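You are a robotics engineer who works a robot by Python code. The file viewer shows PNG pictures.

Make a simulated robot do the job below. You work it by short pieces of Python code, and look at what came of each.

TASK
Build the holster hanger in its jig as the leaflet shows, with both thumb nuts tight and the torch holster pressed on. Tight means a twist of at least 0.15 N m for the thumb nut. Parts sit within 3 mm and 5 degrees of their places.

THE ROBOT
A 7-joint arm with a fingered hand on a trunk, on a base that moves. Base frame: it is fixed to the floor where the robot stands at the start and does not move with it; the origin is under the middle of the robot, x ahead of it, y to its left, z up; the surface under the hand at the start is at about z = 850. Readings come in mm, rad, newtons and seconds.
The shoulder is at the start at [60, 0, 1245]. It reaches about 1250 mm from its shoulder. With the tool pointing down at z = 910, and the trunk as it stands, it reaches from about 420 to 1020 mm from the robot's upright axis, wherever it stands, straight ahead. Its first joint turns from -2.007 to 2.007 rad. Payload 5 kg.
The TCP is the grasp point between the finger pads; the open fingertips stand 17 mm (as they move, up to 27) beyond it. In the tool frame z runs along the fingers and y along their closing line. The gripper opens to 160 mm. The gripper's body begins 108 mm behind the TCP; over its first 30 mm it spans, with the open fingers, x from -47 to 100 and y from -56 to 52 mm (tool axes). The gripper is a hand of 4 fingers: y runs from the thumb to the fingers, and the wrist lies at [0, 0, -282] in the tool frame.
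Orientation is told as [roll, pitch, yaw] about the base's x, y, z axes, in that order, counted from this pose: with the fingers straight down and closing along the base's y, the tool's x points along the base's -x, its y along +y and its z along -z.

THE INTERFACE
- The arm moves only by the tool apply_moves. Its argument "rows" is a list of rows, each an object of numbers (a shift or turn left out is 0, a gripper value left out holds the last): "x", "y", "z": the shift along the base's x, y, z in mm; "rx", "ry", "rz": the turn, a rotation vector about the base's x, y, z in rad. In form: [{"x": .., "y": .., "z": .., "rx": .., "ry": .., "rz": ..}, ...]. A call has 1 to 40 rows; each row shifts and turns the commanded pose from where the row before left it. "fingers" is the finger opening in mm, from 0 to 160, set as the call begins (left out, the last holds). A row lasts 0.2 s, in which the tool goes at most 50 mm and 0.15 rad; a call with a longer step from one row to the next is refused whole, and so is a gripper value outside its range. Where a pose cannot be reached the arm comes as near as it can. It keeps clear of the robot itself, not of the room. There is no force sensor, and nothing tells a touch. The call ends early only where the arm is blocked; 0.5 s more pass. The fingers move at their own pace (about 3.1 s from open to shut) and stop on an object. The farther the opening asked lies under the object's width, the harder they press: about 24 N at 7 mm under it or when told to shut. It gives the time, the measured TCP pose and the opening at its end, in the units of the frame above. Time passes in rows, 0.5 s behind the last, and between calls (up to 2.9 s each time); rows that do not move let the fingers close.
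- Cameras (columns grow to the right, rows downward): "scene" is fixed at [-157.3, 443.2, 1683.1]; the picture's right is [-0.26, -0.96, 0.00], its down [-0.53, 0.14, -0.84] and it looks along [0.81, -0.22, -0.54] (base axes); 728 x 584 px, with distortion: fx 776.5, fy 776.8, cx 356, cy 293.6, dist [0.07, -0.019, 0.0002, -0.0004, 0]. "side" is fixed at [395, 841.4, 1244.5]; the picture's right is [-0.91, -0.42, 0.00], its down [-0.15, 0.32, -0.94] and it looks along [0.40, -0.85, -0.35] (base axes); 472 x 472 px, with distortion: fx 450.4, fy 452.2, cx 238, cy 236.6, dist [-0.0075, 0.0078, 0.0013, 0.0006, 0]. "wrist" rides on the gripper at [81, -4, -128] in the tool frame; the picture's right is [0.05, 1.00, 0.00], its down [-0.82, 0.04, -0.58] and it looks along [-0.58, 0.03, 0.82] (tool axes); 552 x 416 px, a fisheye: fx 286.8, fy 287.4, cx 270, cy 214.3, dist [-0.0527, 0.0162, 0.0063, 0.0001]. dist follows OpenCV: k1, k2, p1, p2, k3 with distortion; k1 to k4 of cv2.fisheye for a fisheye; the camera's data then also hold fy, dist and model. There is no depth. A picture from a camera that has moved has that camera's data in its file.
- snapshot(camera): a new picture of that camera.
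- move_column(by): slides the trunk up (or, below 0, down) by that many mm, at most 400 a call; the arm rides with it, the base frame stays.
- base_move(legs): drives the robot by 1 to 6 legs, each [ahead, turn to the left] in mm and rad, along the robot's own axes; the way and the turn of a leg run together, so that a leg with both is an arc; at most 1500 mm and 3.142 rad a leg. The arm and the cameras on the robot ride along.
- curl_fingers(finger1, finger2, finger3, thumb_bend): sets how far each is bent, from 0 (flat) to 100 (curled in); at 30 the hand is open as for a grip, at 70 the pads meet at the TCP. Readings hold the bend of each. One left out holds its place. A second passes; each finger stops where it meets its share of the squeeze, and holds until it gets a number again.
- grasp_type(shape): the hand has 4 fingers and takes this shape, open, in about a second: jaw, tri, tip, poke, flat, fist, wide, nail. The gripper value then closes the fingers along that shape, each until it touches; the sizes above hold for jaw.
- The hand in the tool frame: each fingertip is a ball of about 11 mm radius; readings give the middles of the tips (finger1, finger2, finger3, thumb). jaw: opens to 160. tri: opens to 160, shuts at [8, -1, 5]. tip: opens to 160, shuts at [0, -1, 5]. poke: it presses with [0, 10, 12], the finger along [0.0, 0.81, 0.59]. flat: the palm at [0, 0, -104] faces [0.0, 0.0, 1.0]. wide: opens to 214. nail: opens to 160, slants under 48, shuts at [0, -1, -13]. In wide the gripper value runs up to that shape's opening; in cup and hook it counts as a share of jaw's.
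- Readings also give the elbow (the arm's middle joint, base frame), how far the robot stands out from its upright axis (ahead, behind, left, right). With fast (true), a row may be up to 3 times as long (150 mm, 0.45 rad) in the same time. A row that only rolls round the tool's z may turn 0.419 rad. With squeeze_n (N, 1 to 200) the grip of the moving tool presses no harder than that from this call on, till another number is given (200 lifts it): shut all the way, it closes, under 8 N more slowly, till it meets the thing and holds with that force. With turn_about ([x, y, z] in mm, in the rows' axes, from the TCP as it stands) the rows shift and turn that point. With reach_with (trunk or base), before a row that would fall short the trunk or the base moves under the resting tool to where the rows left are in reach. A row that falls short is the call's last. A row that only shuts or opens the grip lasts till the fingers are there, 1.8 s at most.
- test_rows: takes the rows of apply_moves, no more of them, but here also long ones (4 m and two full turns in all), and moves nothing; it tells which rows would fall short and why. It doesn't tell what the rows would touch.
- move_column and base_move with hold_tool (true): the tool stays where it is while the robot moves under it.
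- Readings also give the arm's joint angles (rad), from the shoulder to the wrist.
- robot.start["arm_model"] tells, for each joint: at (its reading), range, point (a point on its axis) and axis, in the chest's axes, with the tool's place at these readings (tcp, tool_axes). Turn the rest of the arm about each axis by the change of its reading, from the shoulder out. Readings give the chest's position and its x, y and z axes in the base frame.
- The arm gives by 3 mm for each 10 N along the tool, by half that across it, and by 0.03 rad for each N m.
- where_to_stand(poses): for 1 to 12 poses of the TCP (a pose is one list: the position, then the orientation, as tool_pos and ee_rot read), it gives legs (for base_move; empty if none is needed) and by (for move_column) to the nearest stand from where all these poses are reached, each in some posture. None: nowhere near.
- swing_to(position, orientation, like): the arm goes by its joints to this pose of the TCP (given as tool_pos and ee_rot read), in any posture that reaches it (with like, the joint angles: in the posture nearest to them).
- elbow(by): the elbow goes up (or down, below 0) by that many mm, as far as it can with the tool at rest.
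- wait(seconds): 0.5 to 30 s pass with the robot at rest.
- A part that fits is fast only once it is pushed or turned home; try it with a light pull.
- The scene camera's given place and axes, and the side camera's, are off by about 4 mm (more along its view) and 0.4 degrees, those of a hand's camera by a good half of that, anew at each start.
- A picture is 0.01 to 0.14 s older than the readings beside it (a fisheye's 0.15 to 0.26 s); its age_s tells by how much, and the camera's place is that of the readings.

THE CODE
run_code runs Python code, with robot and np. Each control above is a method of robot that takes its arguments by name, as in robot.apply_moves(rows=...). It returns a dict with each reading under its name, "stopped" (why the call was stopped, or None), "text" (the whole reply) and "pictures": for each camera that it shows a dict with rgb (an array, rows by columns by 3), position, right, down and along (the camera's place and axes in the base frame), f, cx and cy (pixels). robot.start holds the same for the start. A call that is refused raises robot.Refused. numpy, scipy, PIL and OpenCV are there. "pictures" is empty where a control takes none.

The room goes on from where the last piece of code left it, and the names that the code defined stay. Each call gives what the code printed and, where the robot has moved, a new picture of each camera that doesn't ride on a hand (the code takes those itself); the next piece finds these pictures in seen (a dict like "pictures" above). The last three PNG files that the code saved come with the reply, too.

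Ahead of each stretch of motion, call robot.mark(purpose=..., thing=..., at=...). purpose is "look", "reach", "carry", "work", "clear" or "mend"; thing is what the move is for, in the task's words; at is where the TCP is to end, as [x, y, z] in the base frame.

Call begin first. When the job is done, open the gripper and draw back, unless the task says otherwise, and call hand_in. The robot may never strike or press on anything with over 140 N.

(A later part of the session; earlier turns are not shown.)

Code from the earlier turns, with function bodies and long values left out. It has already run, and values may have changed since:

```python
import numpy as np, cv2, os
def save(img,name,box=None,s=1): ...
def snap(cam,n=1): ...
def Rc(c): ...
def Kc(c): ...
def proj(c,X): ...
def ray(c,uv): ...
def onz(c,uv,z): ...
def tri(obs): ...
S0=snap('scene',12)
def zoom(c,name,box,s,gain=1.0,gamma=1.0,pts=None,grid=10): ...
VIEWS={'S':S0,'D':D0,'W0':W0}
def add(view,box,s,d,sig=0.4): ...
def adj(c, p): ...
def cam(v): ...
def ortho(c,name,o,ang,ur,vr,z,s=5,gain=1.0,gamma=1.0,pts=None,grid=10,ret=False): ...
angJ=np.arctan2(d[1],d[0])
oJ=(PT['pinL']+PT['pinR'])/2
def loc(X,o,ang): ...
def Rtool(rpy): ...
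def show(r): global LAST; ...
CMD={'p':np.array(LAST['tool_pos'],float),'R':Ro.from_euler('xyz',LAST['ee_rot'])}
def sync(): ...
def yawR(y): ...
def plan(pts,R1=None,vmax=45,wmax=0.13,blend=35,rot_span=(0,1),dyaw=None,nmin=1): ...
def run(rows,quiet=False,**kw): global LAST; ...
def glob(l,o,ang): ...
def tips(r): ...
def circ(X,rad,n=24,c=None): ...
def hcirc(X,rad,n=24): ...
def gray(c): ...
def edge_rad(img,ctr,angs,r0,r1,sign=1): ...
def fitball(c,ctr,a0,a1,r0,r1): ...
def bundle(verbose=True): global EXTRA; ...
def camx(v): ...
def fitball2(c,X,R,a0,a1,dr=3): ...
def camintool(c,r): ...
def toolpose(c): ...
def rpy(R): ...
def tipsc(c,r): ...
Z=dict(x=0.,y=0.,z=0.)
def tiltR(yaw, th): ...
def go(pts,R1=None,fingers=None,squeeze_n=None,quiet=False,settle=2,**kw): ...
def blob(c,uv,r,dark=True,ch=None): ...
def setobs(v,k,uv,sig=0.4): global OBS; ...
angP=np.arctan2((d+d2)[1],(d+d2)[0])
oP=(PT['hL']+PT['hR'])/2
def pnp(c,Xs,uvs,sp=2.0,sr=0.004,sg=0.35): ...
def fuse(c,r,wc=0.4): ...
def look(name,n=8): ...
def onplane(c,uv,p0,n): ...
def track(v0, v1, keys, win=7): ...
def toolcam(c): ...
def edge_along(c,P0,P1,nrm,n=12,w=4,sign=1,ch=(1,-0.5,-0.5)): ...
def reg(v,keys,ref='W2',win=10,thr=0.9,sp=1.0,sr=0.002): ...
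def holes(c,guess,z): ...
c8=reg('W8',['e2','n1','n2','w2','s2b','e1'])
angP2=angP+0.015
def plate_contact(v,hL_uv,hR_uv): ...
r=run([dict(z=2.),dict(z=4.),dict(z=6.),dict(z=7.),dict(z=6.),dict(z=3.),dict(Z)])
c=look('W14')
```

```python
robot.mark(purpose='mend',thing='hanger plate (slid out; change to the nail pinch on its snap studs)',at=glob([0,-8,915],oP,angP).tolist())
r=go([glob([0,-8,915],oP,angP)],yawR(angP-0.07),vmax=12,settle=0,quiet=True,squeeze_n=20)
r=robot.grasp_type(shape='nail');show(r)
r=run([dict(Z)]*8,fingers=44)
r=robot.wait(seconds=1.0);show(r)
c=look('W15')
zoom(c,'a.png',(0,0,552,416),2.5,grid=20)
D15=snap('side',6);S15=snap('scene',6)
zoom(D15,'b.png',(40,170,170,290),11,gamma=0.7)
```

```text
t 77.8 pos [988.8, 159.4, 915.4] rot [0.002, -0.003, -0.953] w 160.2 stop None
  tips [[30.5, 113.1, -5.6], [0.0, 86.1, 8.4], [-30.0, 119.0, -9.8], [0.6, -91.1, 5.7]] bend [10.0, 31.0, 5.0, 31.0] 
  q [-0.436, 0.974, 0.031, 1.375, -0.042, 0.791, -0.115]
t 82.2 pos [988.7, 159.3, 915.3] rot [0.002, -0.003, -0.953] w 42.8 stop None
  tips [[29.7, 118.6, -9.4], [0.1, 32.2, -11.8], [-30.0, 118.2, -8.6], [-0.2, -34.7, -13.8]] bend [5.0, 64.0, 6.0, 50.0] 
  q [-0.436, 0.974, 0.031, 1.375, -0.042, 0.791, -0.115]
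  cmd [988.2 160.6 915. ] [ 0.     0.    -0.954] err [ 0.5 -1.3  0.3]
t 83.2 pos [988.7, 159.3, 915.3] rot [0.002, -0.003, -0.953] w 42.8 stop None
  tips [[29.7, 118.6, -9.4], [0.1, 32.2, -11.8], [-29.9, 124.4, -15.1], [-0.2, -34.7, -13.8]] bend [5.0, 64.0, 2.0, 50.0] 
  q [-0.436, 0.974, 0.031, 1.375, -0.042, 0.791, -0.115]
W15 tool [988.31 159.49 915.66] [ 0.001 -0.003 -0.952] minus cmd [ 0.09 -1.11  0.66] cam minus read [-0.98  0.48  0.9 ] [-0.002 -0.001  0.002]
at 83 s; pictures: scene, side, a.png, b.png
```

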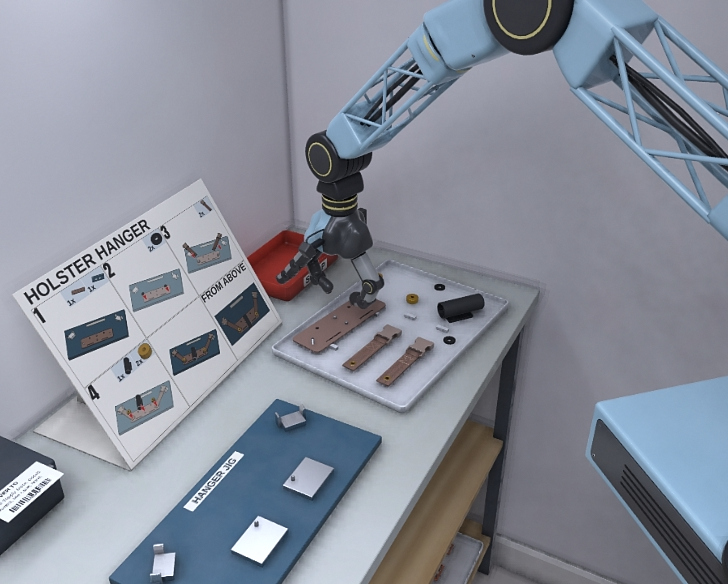

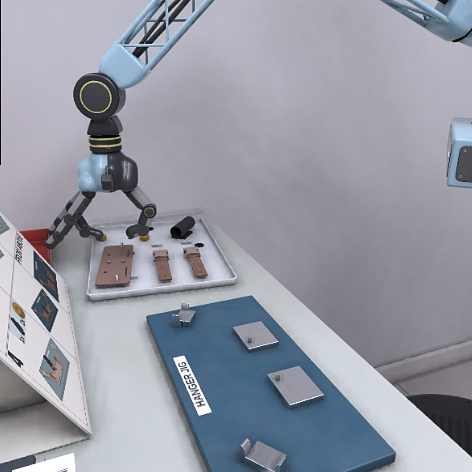

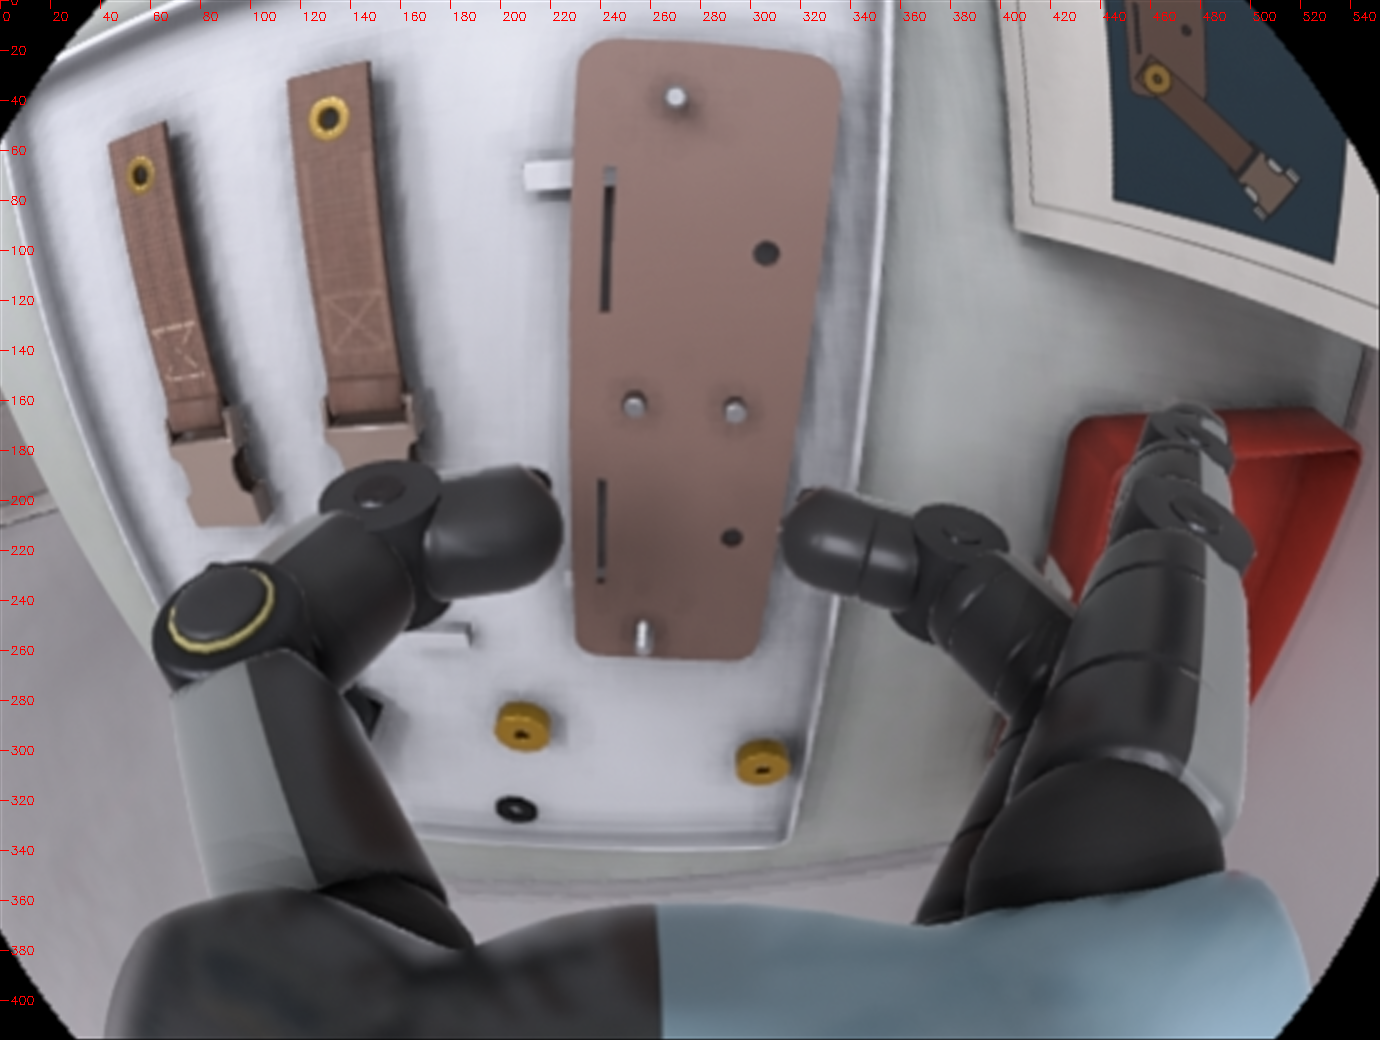

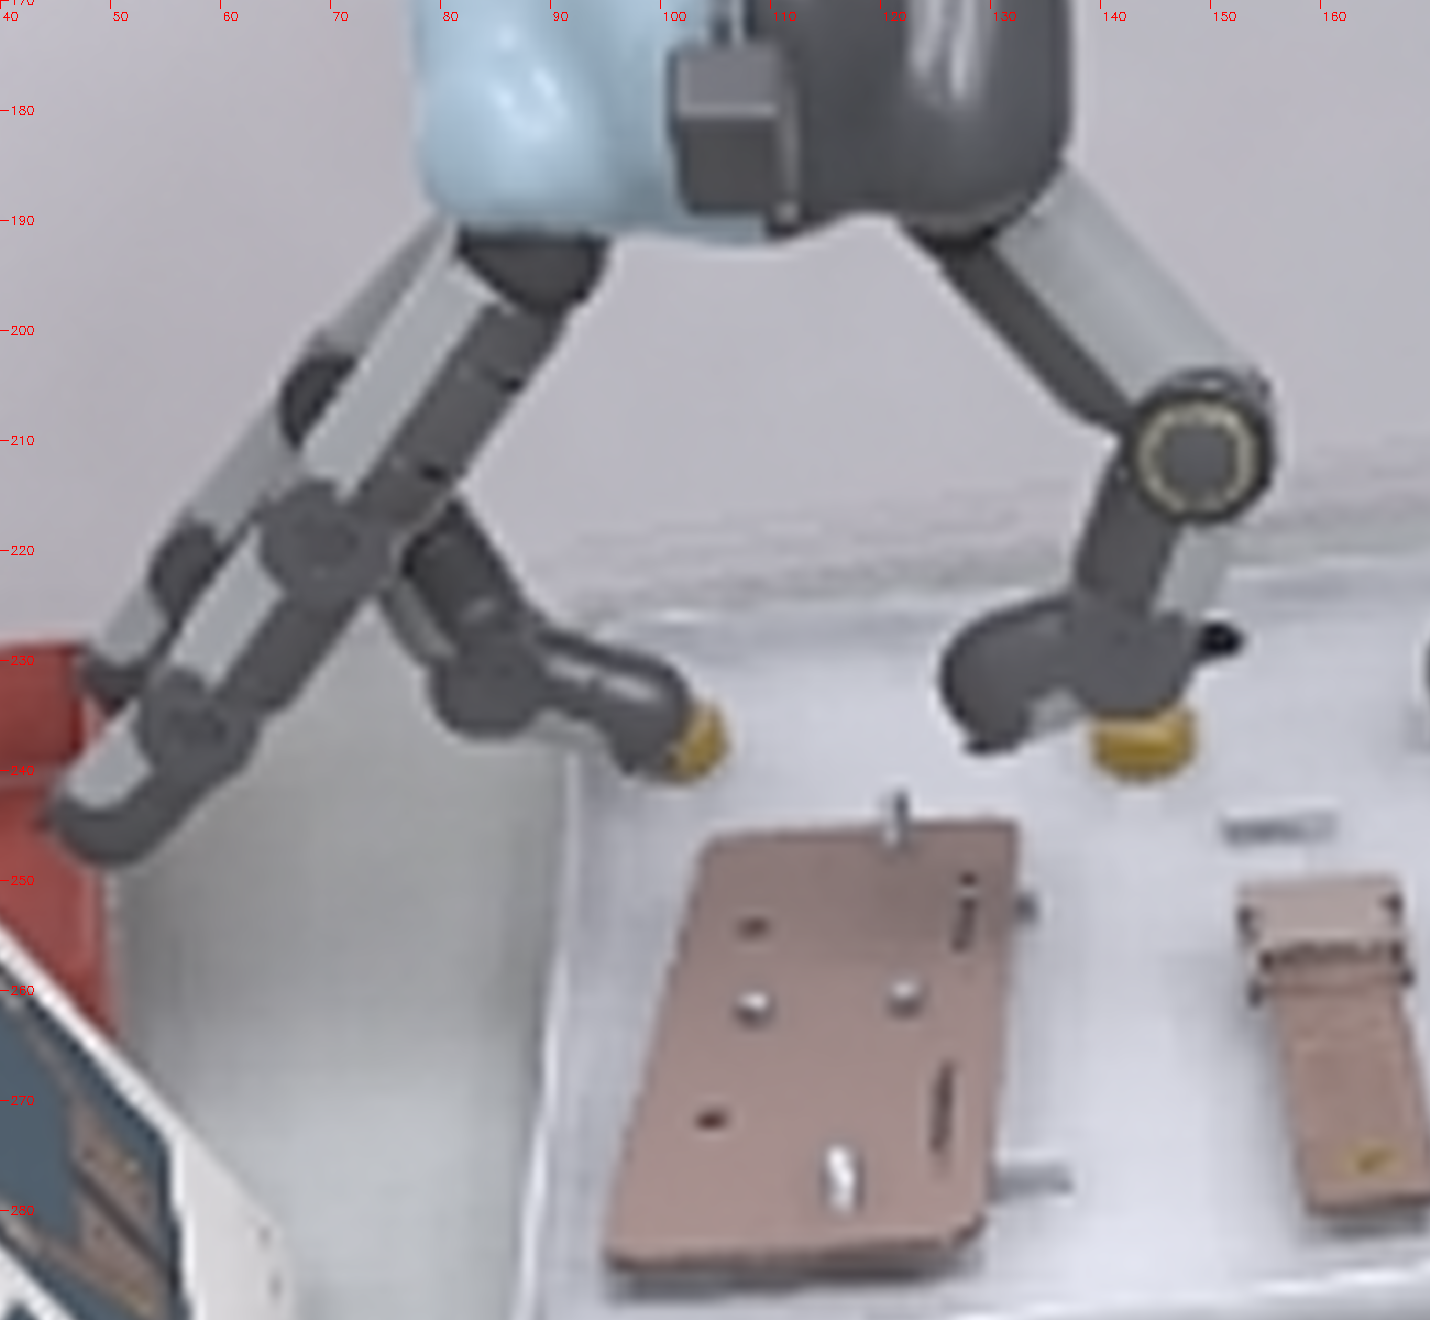

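```python
c15=reg('W15',['e2','n1','n2','w2','s2b','s2a'],win=10)
zoom(VIEWS['W8'],'a.png',(370,80,552,345),5.5,grid=10)
zoom(S0,'b.png',(235,220,350,335),10,grid=10)
zoom(c15,'c.png',(190,140,340,245),10,grid=10,gamma=0.6)
```

```text
['e2', 'n1', 'n2', 'w2', 's2b', 's2a']
pnp shift [-0.66  1.45  0.1 ] rot [ 0.001 -0.    -0.001] rms 0.08
at 83 s; pictures: a.png, b.png, c.png
```

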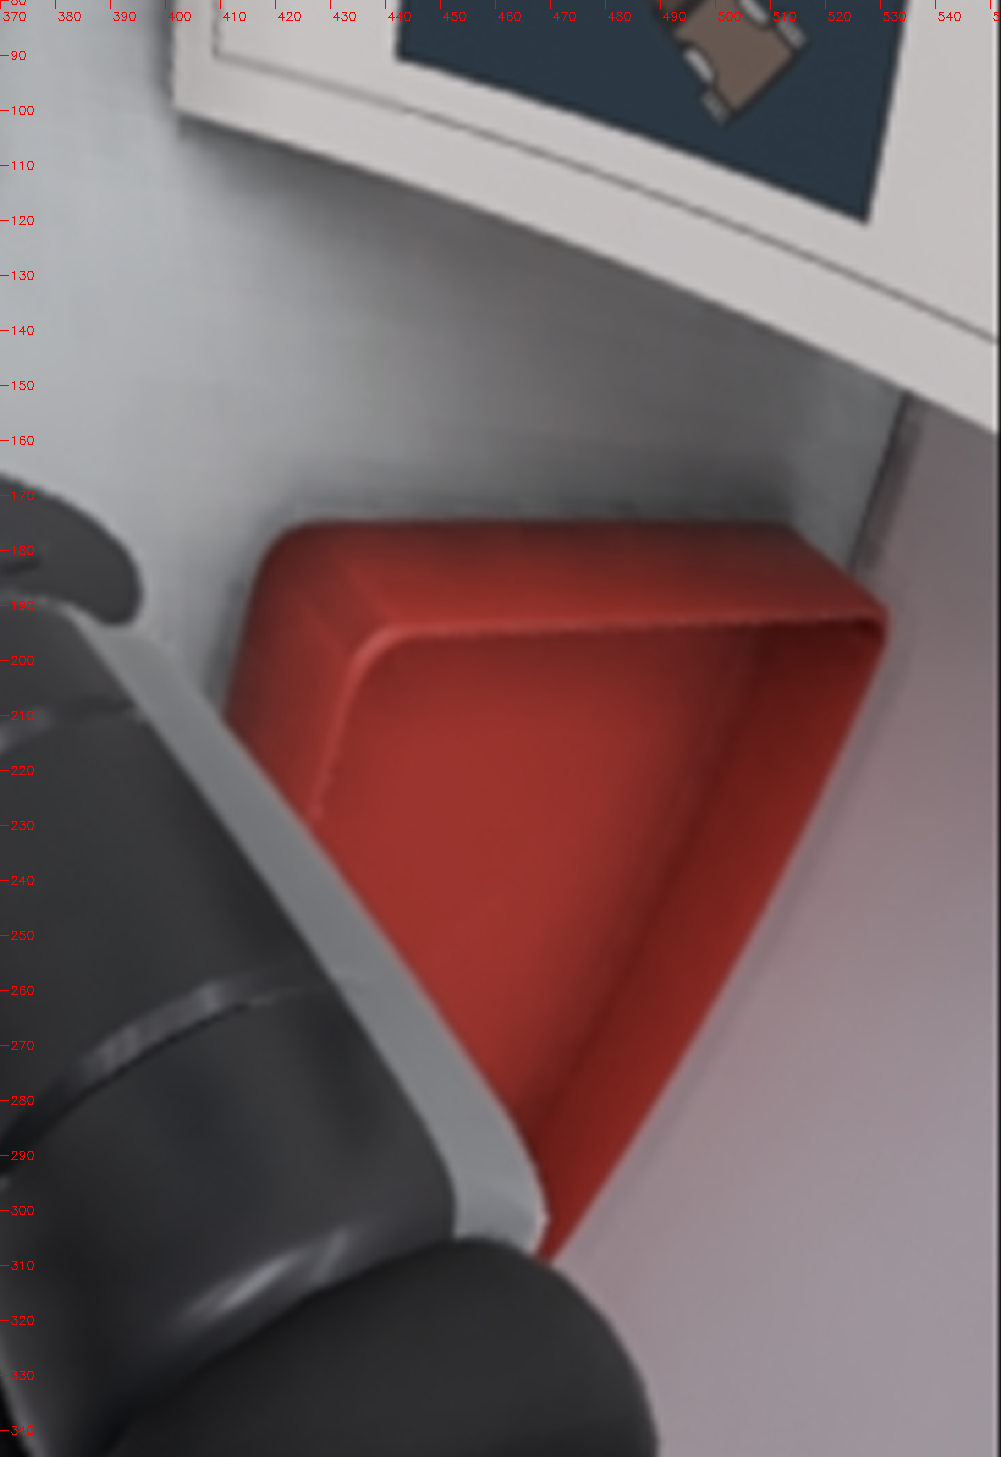

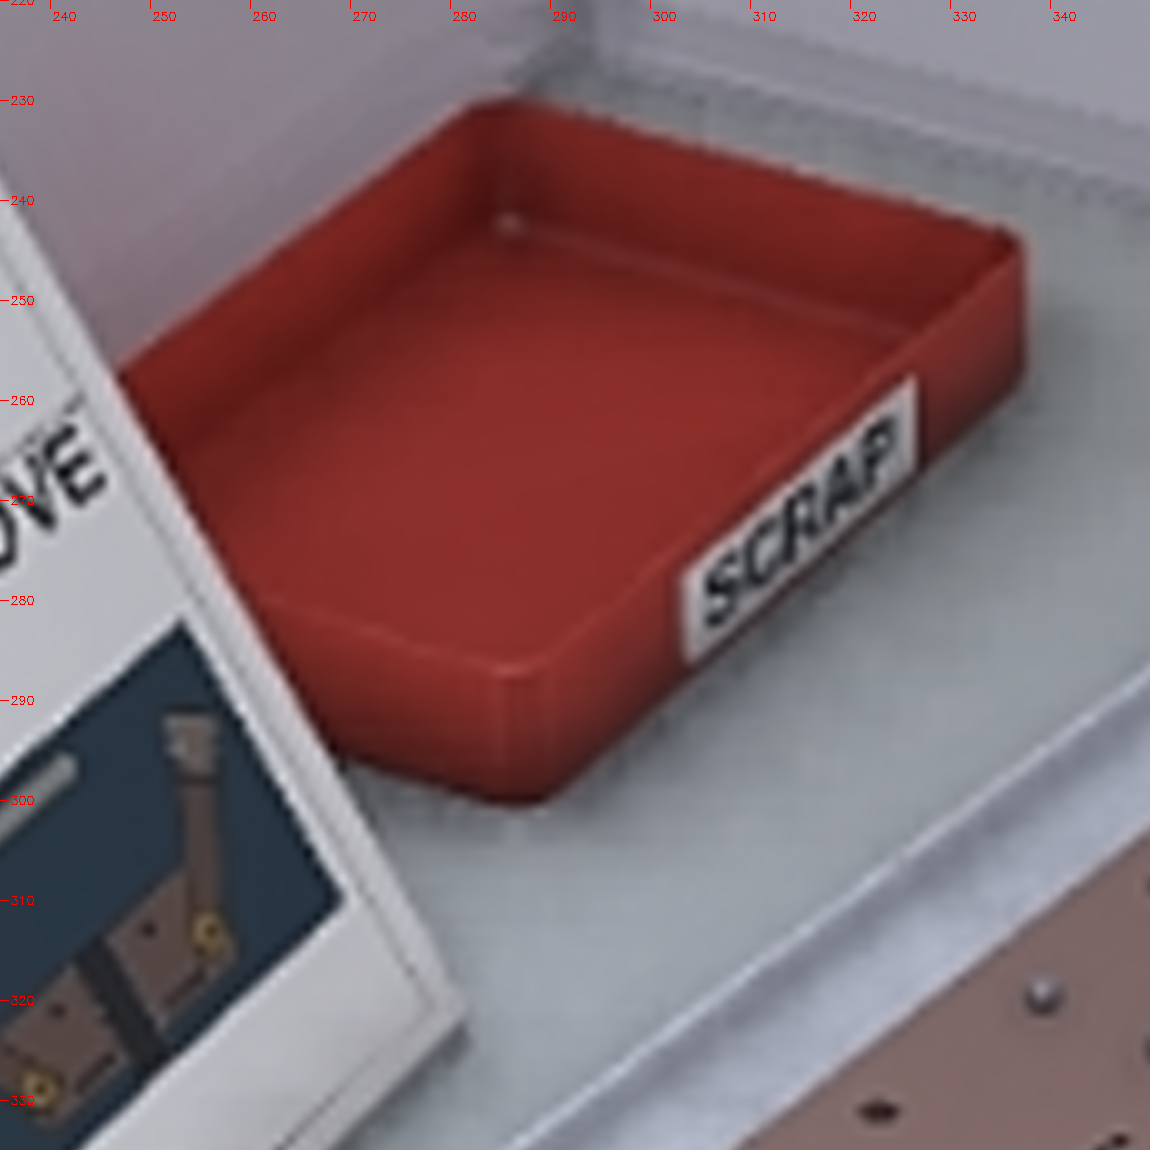

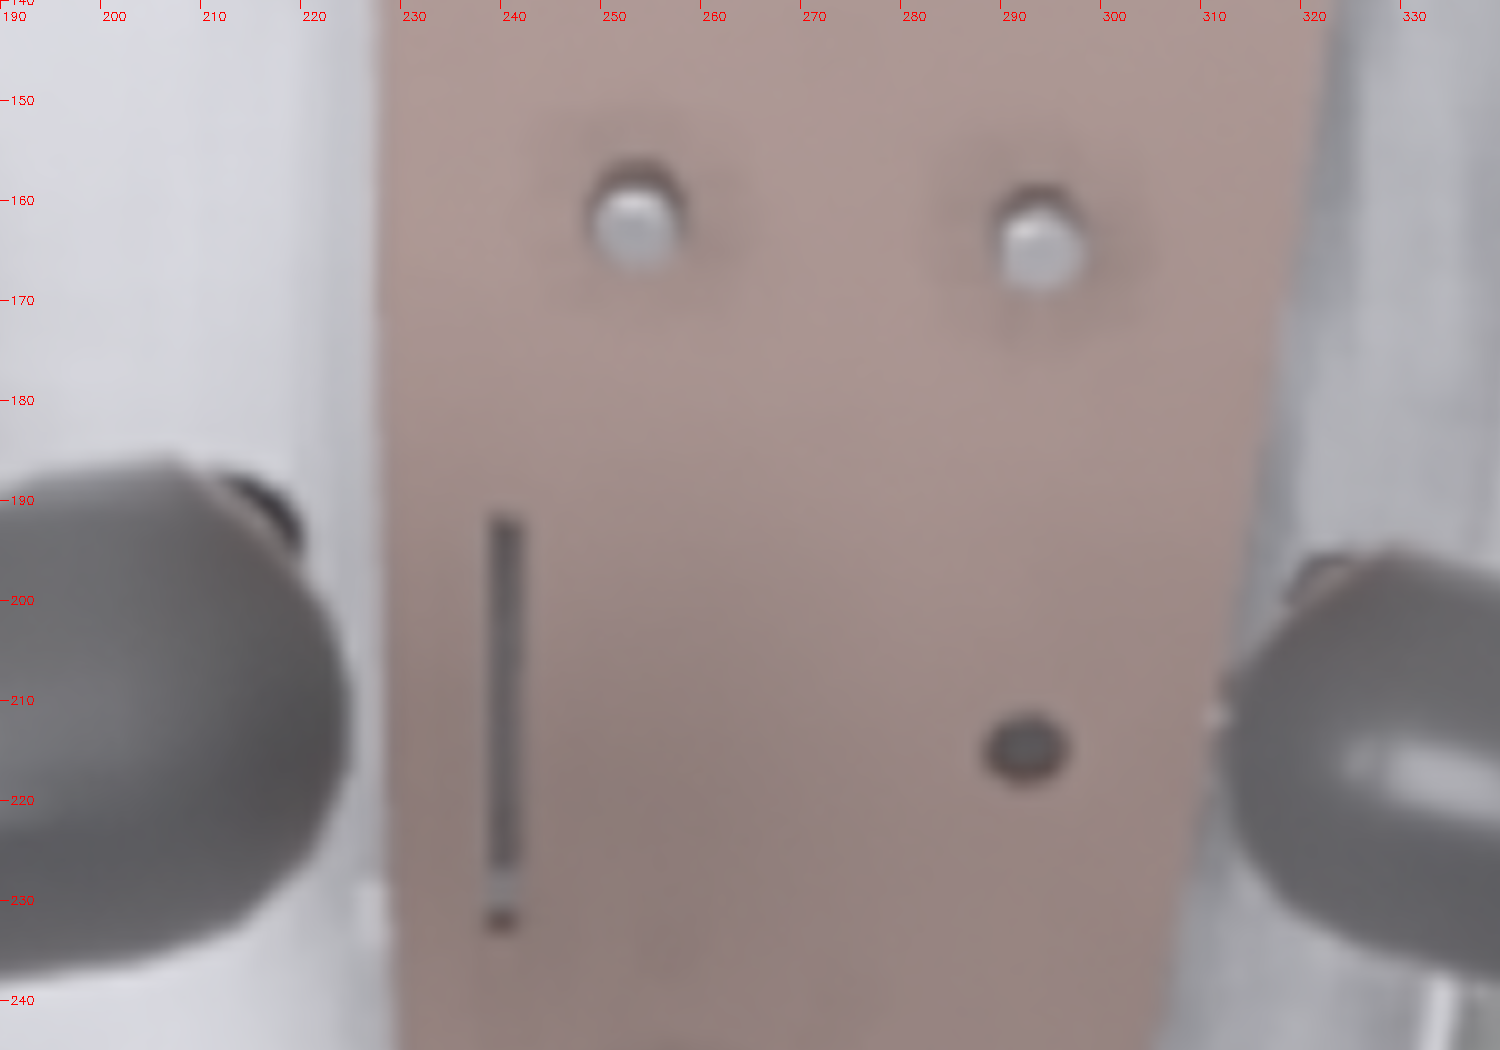

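```python
X,e=tri([(c8,(437.5,196.3)),(cam('S'),(286.5,286.7))]);print('bin corner top',loc(X,oP,angP).round(1),e)
print('bin bottom',loc(onz(c8,(419.5,177),851)[0],oP,angP).round(1),loc(onz(c8,(512,174.5),851)[0],oP,angP).round(1),loc(onz(c8,(410,211),851)[0],oP,angP).round(1))
print('bin far-right',loc(onz(cam('S'),(337,258),851)[0],oP,angP).round(1))
X,e=tri([(c8,(401.5,100)),(cam('S'),(281.7,321.7))]);print('leaflet corner',loc(X,oP,angP).round(1),e)
ZP=863.3
hl=onz(c15,blob(c15,(306.5,101.2),8),ZP)[0];hr=onz(c15,blob(c15,(292.7,215),7),ZP)[0]
print(loc(hl,oP,angP),loc(hr,oP,angP),np.linalg.norm(hl-hr))
oP3=(hl+hr)/2;angP3=np.arctan2((hr-hl)[1],(hr-hl)[0]);print(angP3-angP)
for uv in((253.6,162.9),(294.2,165.1)):
    for h in (3,4,5): print(h,loc(onz(c15,uv,ZP+h)[0],oP3,angP3).round(2))
tc=toolcam(VIEWS['W15'])
for nm,uv in(('th',(220.3,196)),('th',(214,187.3)),('f',(318.3,200)),('f',(323,195))):
    print(nm,[onplane(tc,uv,np.array([0,0,z]),np.array([0,0,1.])).round(1) for z in(0,1)])
sn=[glob([0,-4,ZP],oP3,angP3),glob([0,-32,ZP],oP3,angP3)]
zoom(c15,'c.png',(240,145,310,180),20,grid=10,gamma=0.6,pts=proj(c15,np.vstack([hcirc(s+[0,0,h],3,12) for s in sn for h in(0,4)])))
```

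```text
bin corner top [  6.9 126.2 885.9] [array([0.92, 0.16]), array([0.34, 0.18])]
bin bottom [  9.1 127.3 851. ] [ -8.7 255.8 851. ] [ 44.6 129.8 851. ]
bin far-right [199.5 149.7 851. ]
leaflet corner [-53.8  90.2 853.5] [array([-0.03,  0.  ]), array([ 0.01, -0.08])]
[-42.626  16.204 863.3  ] [ 47.108   9.284 863.3  ] 90.00017849825787
-0.0769666161211271
3 [  0.64 -31.84 866.3 ]
4 [  0.16 -31.81 867.3 ]
5 [ -0.31 -31.78 868.3 ]
3 [  0.48  -3.77 866.3 ]
4 [  0.    -3.89 867.3 ]
5 [ -0.47  -4.01 868.3 ]
th [array([  1.3, -26.3,   0. ]), array([  0.6, -26.5,   1. ])]
th [array([  6.5, -29.6,   0. ]), array([  5.9, -29.8,   1. ])]
f [array([ 1.7, 26.6,  0. ]), array([ 1.1, 26.9,  1. ])]
f [array([ 5. , 28.7,  0. ]), array([ 4.4, 29. ,  1. ])]
at 83 s; pictures: c.png
```

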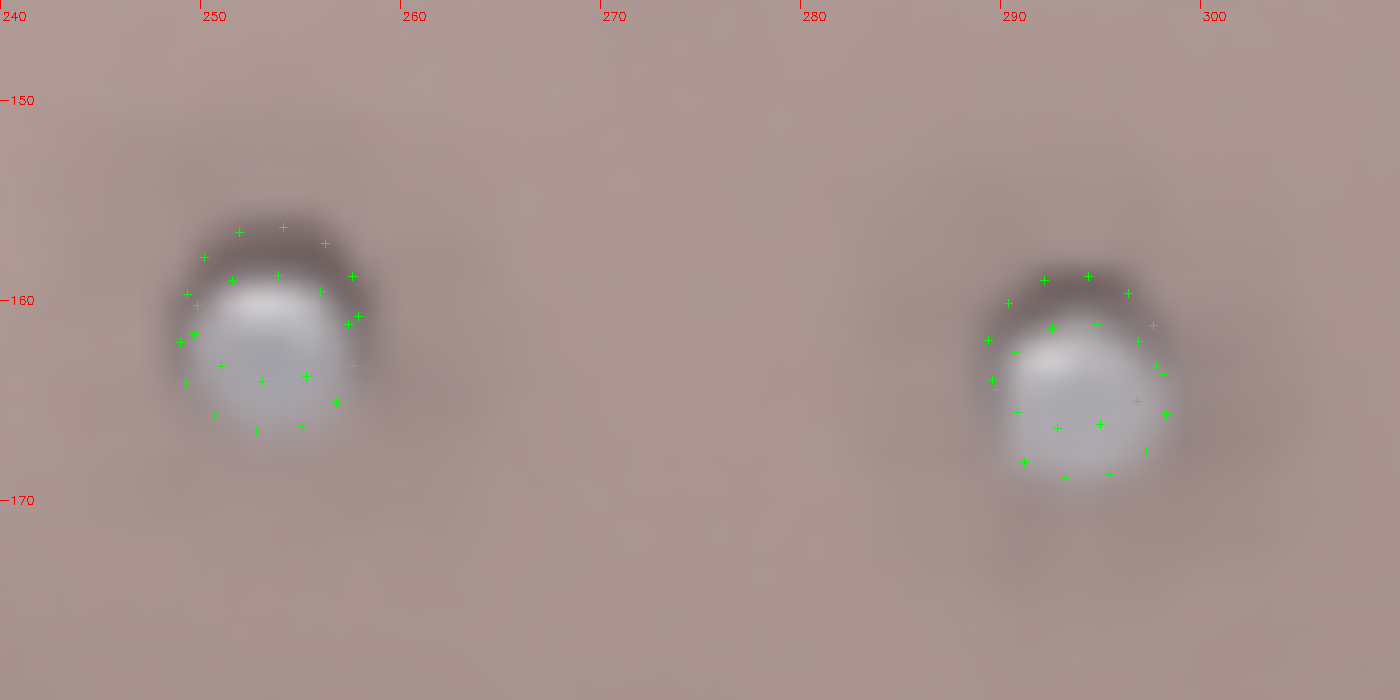

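```python
gp=glob([0,-18.2,ZP+0.8],oP3,angP3)
robot.mark(purpose='mend',thing='hanger plate (pinch its snap studs with the nails)',at=gp.tolist())
off=np.array([-0.9,0.0,0.3])
r=go([gp-off+[0,0,12]],yawR(angP3-0.002),vmax=14)
c=look('W16');cc=cam('W16')
def plate_in(cc,g,z=ZP):
    hl=onz(cc,blob(cc,proj(cc,g[0])[0],287*5.3/np.linalg.norm(g[0]-cc['position'])),z)[0];hr=onz(cc,blob(cc,proj(cc,g[1])[0],287*5.3/np.linalg.norm(g[1]-cc['position'])),z)[0]
    return hl,hr
h1,h2=plate_in(cc,(hl,hr));L=np.linalg.norm(h1-h2);zz=cc['position'][2]-(cc['position'][2]-ZP)*90/L
h1,h2=plate_in(cc,(hl,hr),zz);o_=(h1+h2)/2;a_=np.arctan2((h2-h1)[1],(h2-h1)[0]);p,R=toolpose(VIEWS['W16'])
print('z',zz,'tool in plate frame',loc(p,o_,a_),'yaw err',rpy(R)[2]-a_)
zoom(c,'a.png',(0,0,552,416),2.5,grid=20)
zoom(snap('side',3),'b.png',(40,200,170,300),11,gamma=0.7)
```

```text
t 84.6 pos [991.9, 162.1, 876.9] rot [0.002, -0.004, -0.961] w 42.8 stop None
  tips [[29.7, 118.6, -9.4], [0.1, 32.2, -11.8], [-29.9, 124.4, -15.1], [-0.2, -34.7, -13.8]] bend [5.0, 64.0, 1.0, 50.0] 
  q [-0.435, 1.035, 0.03, 1.349, -0.042, 0.757, -0.108]
  cmd [991.7 161.6 875.8] [ 0.     0.    -0.963] err [0.2 0.5 1.1]
W16 tool [991.79 161.89 877.1 ] [ 0.002 -0.004 -0.961] minus cmd [0.13 0.29 1.3 ] cam minus read [-0.28 -0.54  0.5 ] [-0.001 -0.001  0.001]
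z 864.3484855322597 tool in plate frame [  0.438 -18.083 877.101] yaw err -0.0008645626658208005
at 85 s; pictures: scene, side, a.png, b.png
```

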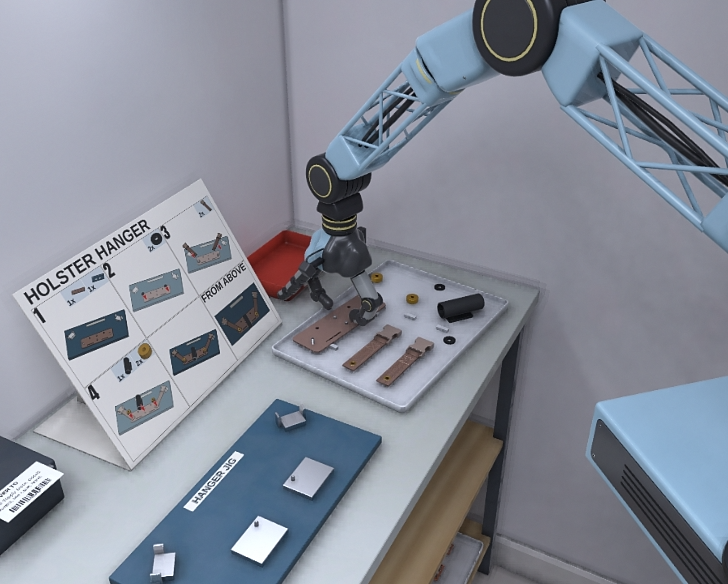

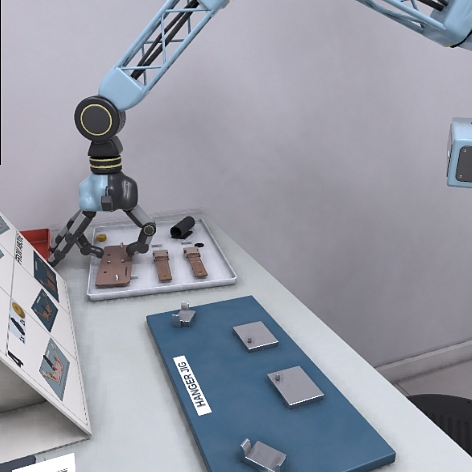

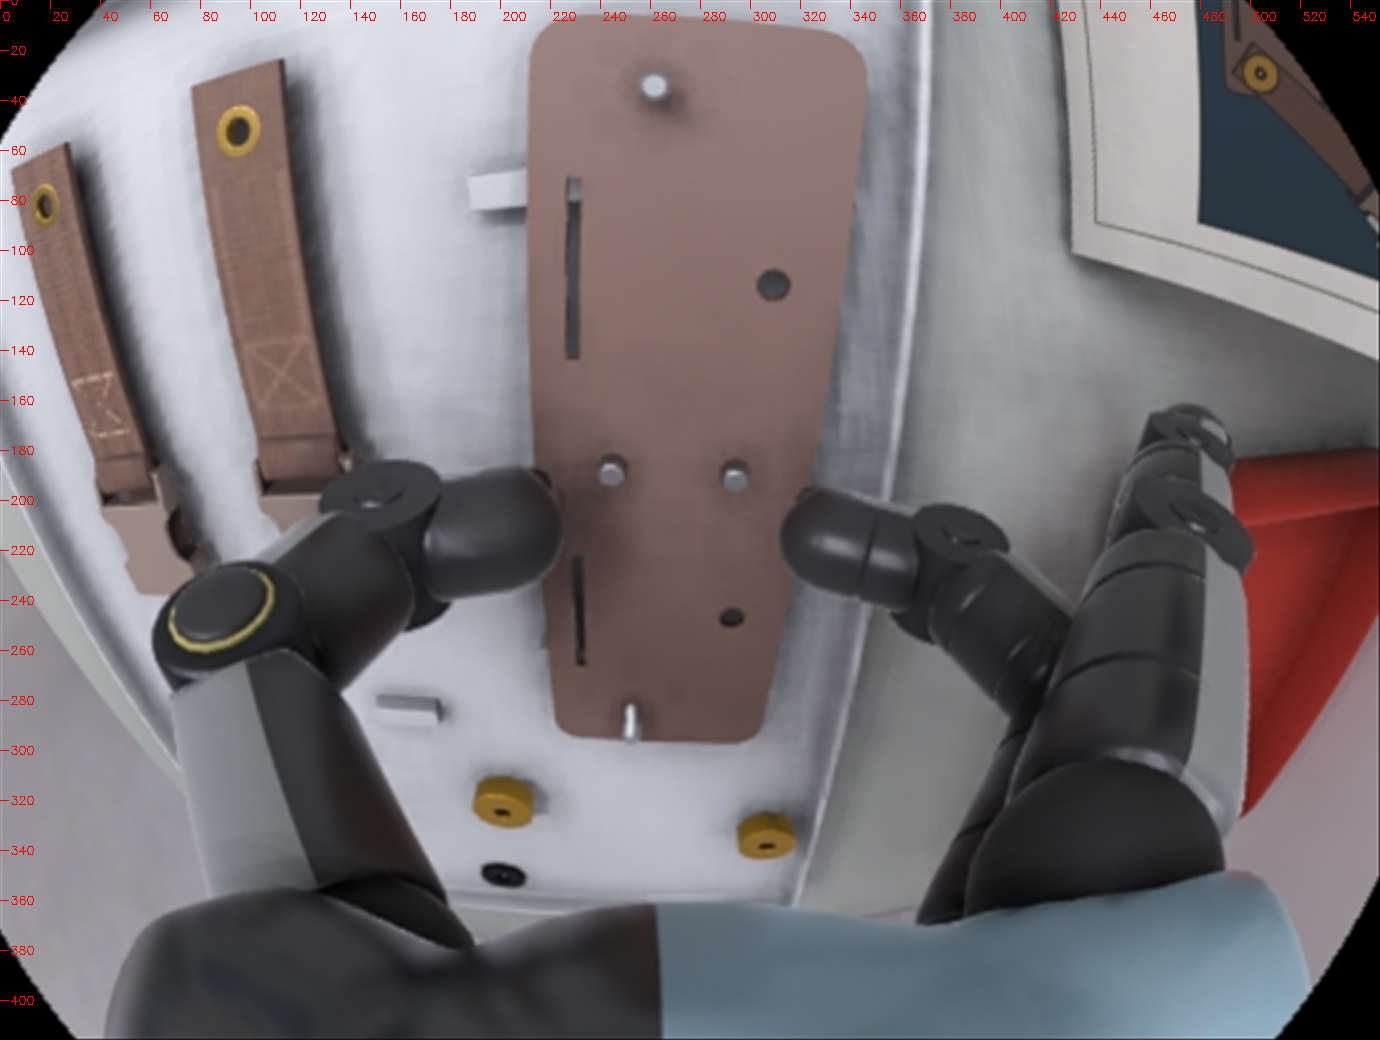

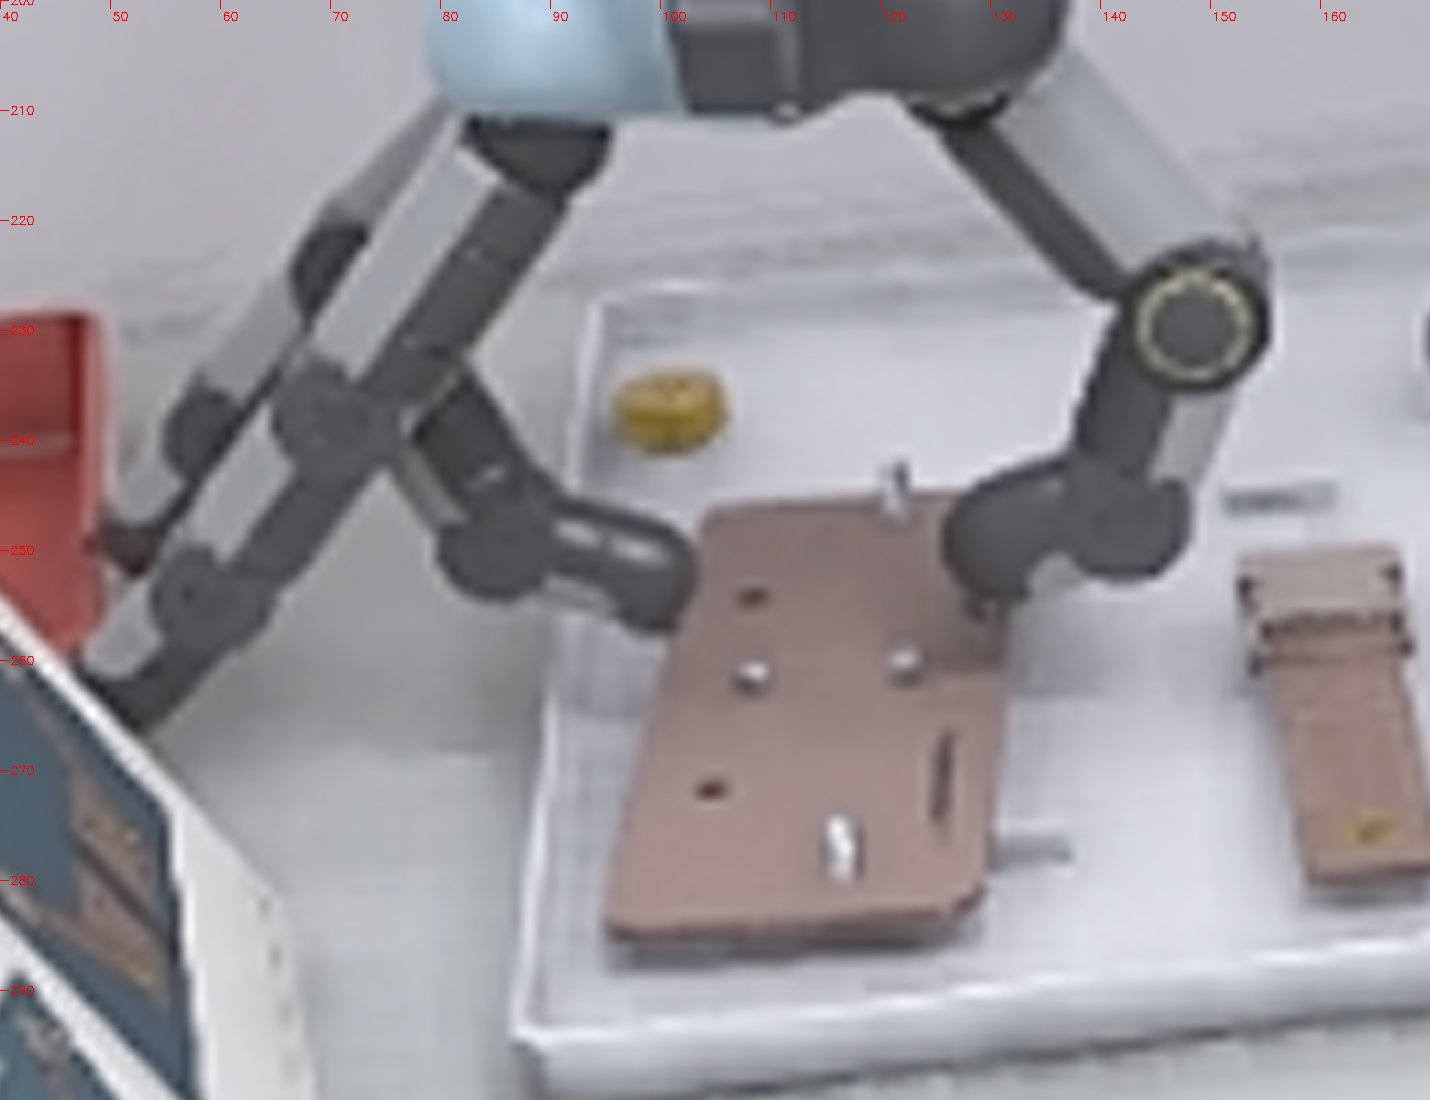

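```python
d=glob([-0.4,0,0],[0,0],angP3);d[2]=-12.3
r=go([CMD['p']+d],vmax=6,settle=1)
r=run([dict(Z)]*4,fingers=0,squeeze_n=8)
r=robot.wait(seconds=0.5);show(r)
c=look('W17')
zoom(c,'a.png',(140,90,400,300),5.5,grid=20,gamma=0.7)
zoom(snap('side',3),'b.png',(70,220,170,300),14,gamma=0.7)
```

```text
t 86.0 pos [992.8, 161.2, 865.7] rot [0.019, -0.003, -0.963] w 42.8 stop None
  tips [[29.7, 118.6, -9.4], [0.1, 32.2, -11.8], [-30.2, 127.5, -17.1], [-0.2, -34.7, -13.8]] bend [5.0, 64.0, 0.0, 50.0] 
  q [-0.433, 1.044, 0.031, 1.36, -0.04, 0.721, -0.108]
  cmd [991.4 161.9 863.5] [ 0.     0.    -0.963] err [ 1.4 -0.7  2.2]
t 88.3 pos [993.0, 161.2, 866.2] rot [0.027, -0.002, -0.961] w 7.0 stop None
  tips [[30.5, 100.8, 2.4], [-0.3, 7.5, -15.2], [-30.2, 127.5, -17.1], [0.0, -17.1, -16.3]] bend [22.0, 76.0, 0.0, 88.0] 
  q [-0.433, 1.04, 0.031, 1.367, -0.04, 0.71, -0.108]
  cmd [991.4 161.9 863.5] [ 0.     0.    -0.963] err [ 1.6 -0.7  2.7]
t 88.8 pos [993.0, 161.2, 866.2] rot [0.027, -0.002, -0.961] w 1.0 stop None
  tips [[29.8, 94.7, 4.8], [-0.5, 6.1, -13.9], [-30.2, 127.5, -17.1], [-0.1, -14.4, -14.8]] bend [27.0, 77.0, 0.0, 88.0] 
  q [-0.433, 1.04, 0.031, 1.367, -0.04, 0.71, -0.108]
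W17 tool [992.19 161.44 866.73] [ 0.026 -0.003 -0.961] minus cmd [ 0.76 -0.48  3.23] cam minus read [-2.03  0.6   1.33] [-0.001 -0.002  0.001]
at 89 s; pictures: scene, side, a.png, b.png
```

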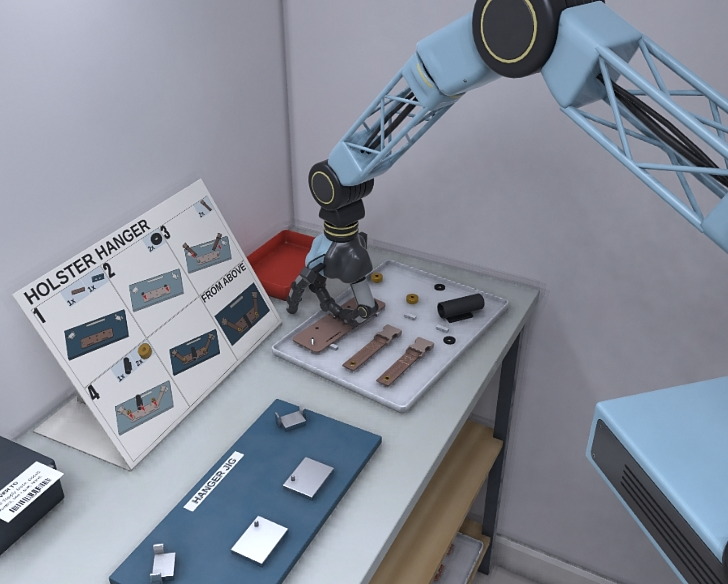

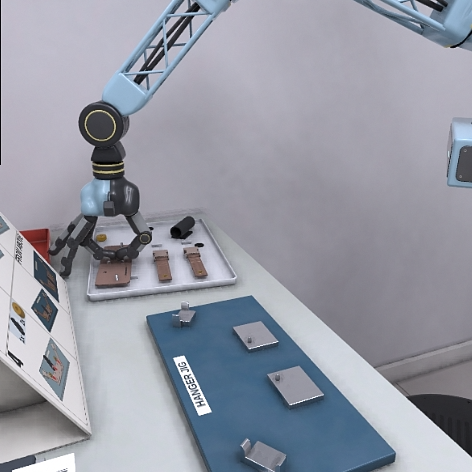

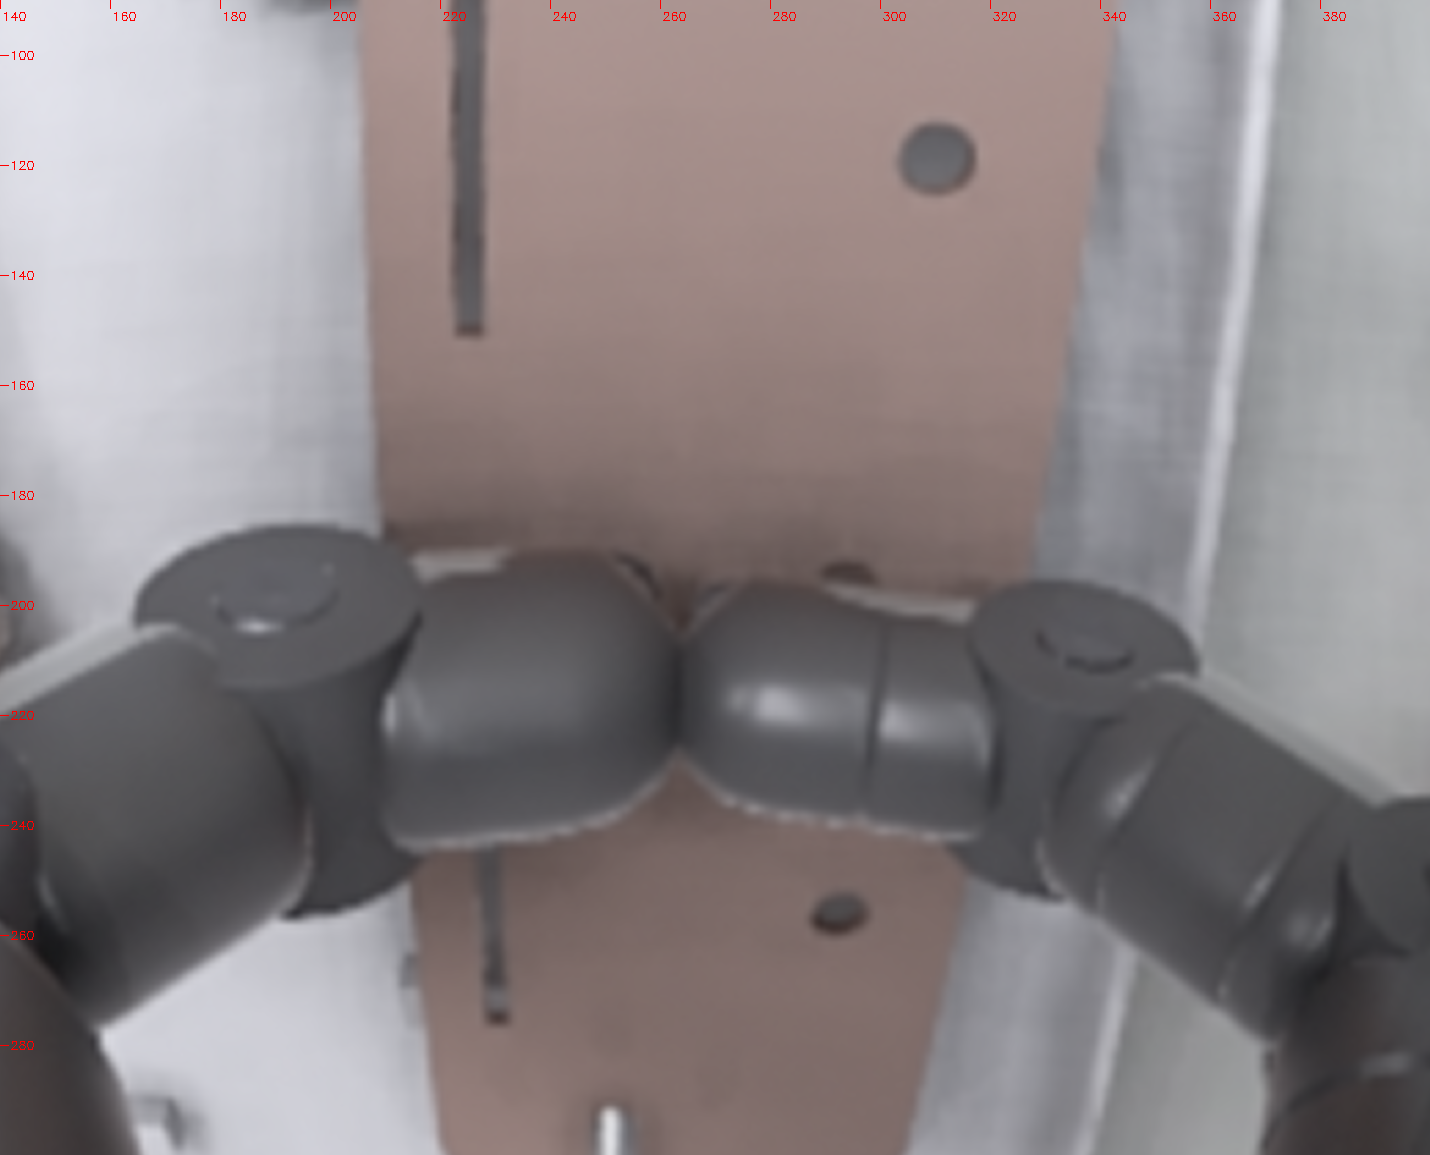

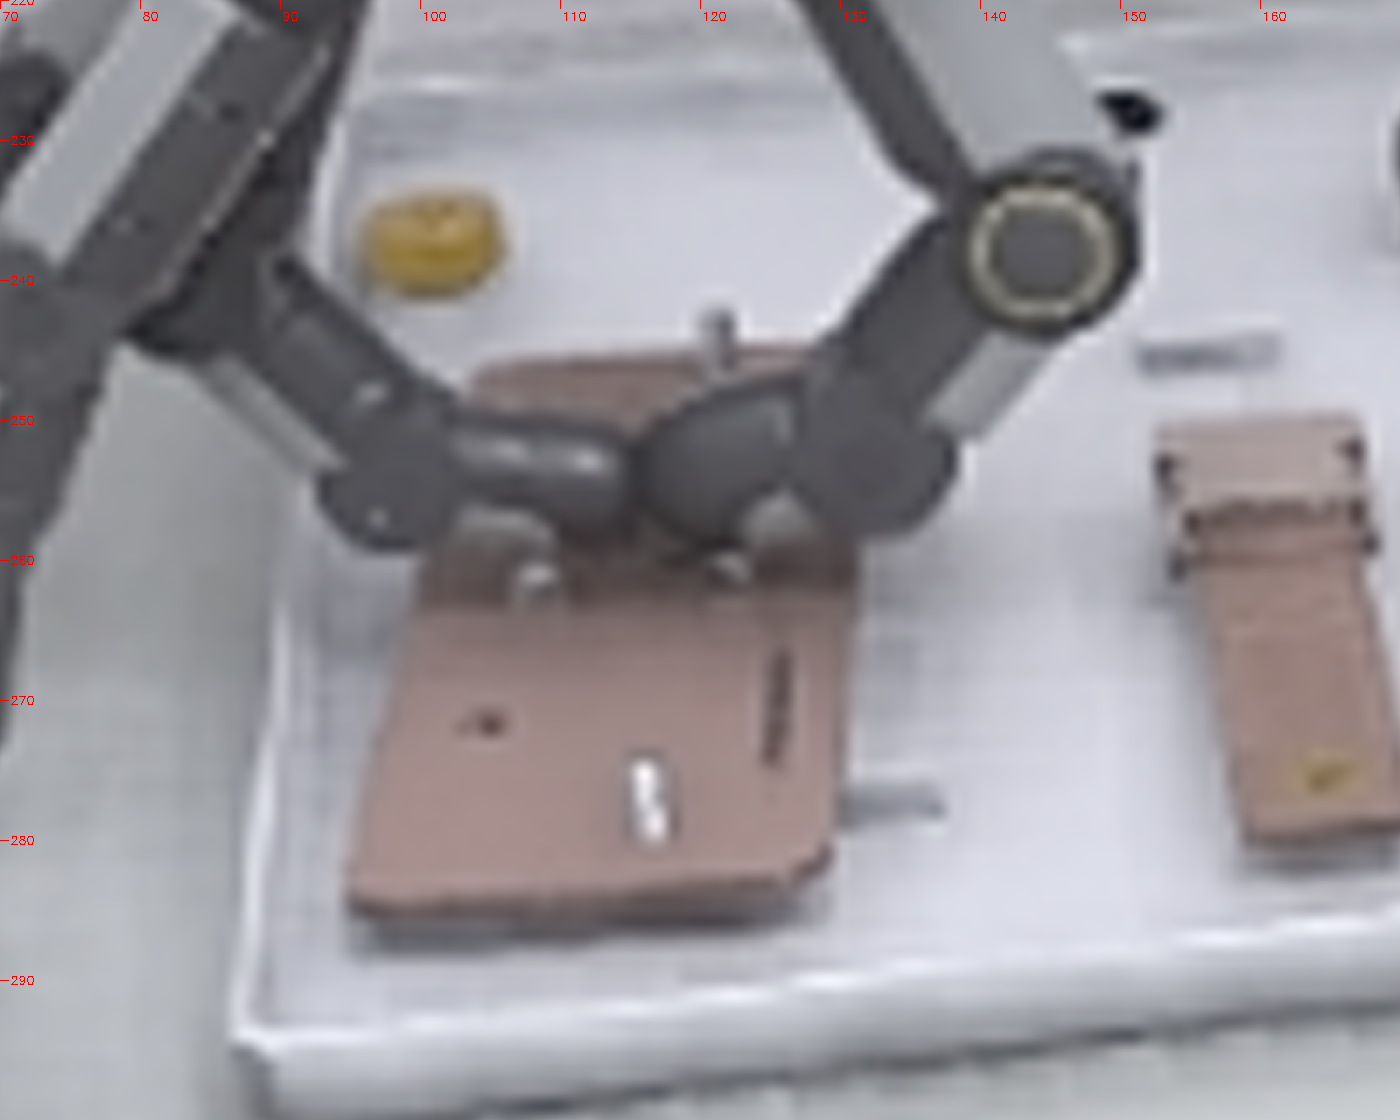

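```python
robot.mark(purpose='mend',thing='hanger plate (nudge it clear of the scrap bin and pinch its studs)',at=(CMD['p']+glob([0,-13,0],[0,0],angP3)).tolist())
r=run([dict(z=4.),dict(z=4.)]+[dict(Z)]*6,fingers=42,squeeze_n=20)
c=look('W18')
zoom(c,'a.png',(0,0,552,416),2.5,grid=20)
zoom(snap('side',3),'b.png',(40,200,170,300),11,gamma=0.7)
```

```text
t 90.5 pos [991.8, 161.6, 871.7] rot [0.001, 0.0, -0.961] w 41.8 stop None
  tips [[29.4, 123.7, -15.1], [-0.2, 31.2, -11.9], [-30.1, 122.3, -11.9], [-0.1, -33.8, -14.6]] bend [2.0, 64.0, 3.0, 50.0] 
  q [-0.431, 1.042, 0.033, 1.346, -0.038, 0.754, -0.112]
  cmd [991.4 161.9 871.5] [ 0.     0.    -0.963] err [ 0.4 -0.3  0.2]
W18 tool [991.57 161.76 871.59] [-0.001  0.002 -0.961] minus cmd [ 0.14 -0.16  0.09] cam minus read [-0.58  0.4  -0.27] [-0.002  0.003  0.001]
at 91 s; pictures: scene, side, a.png, b.png
```

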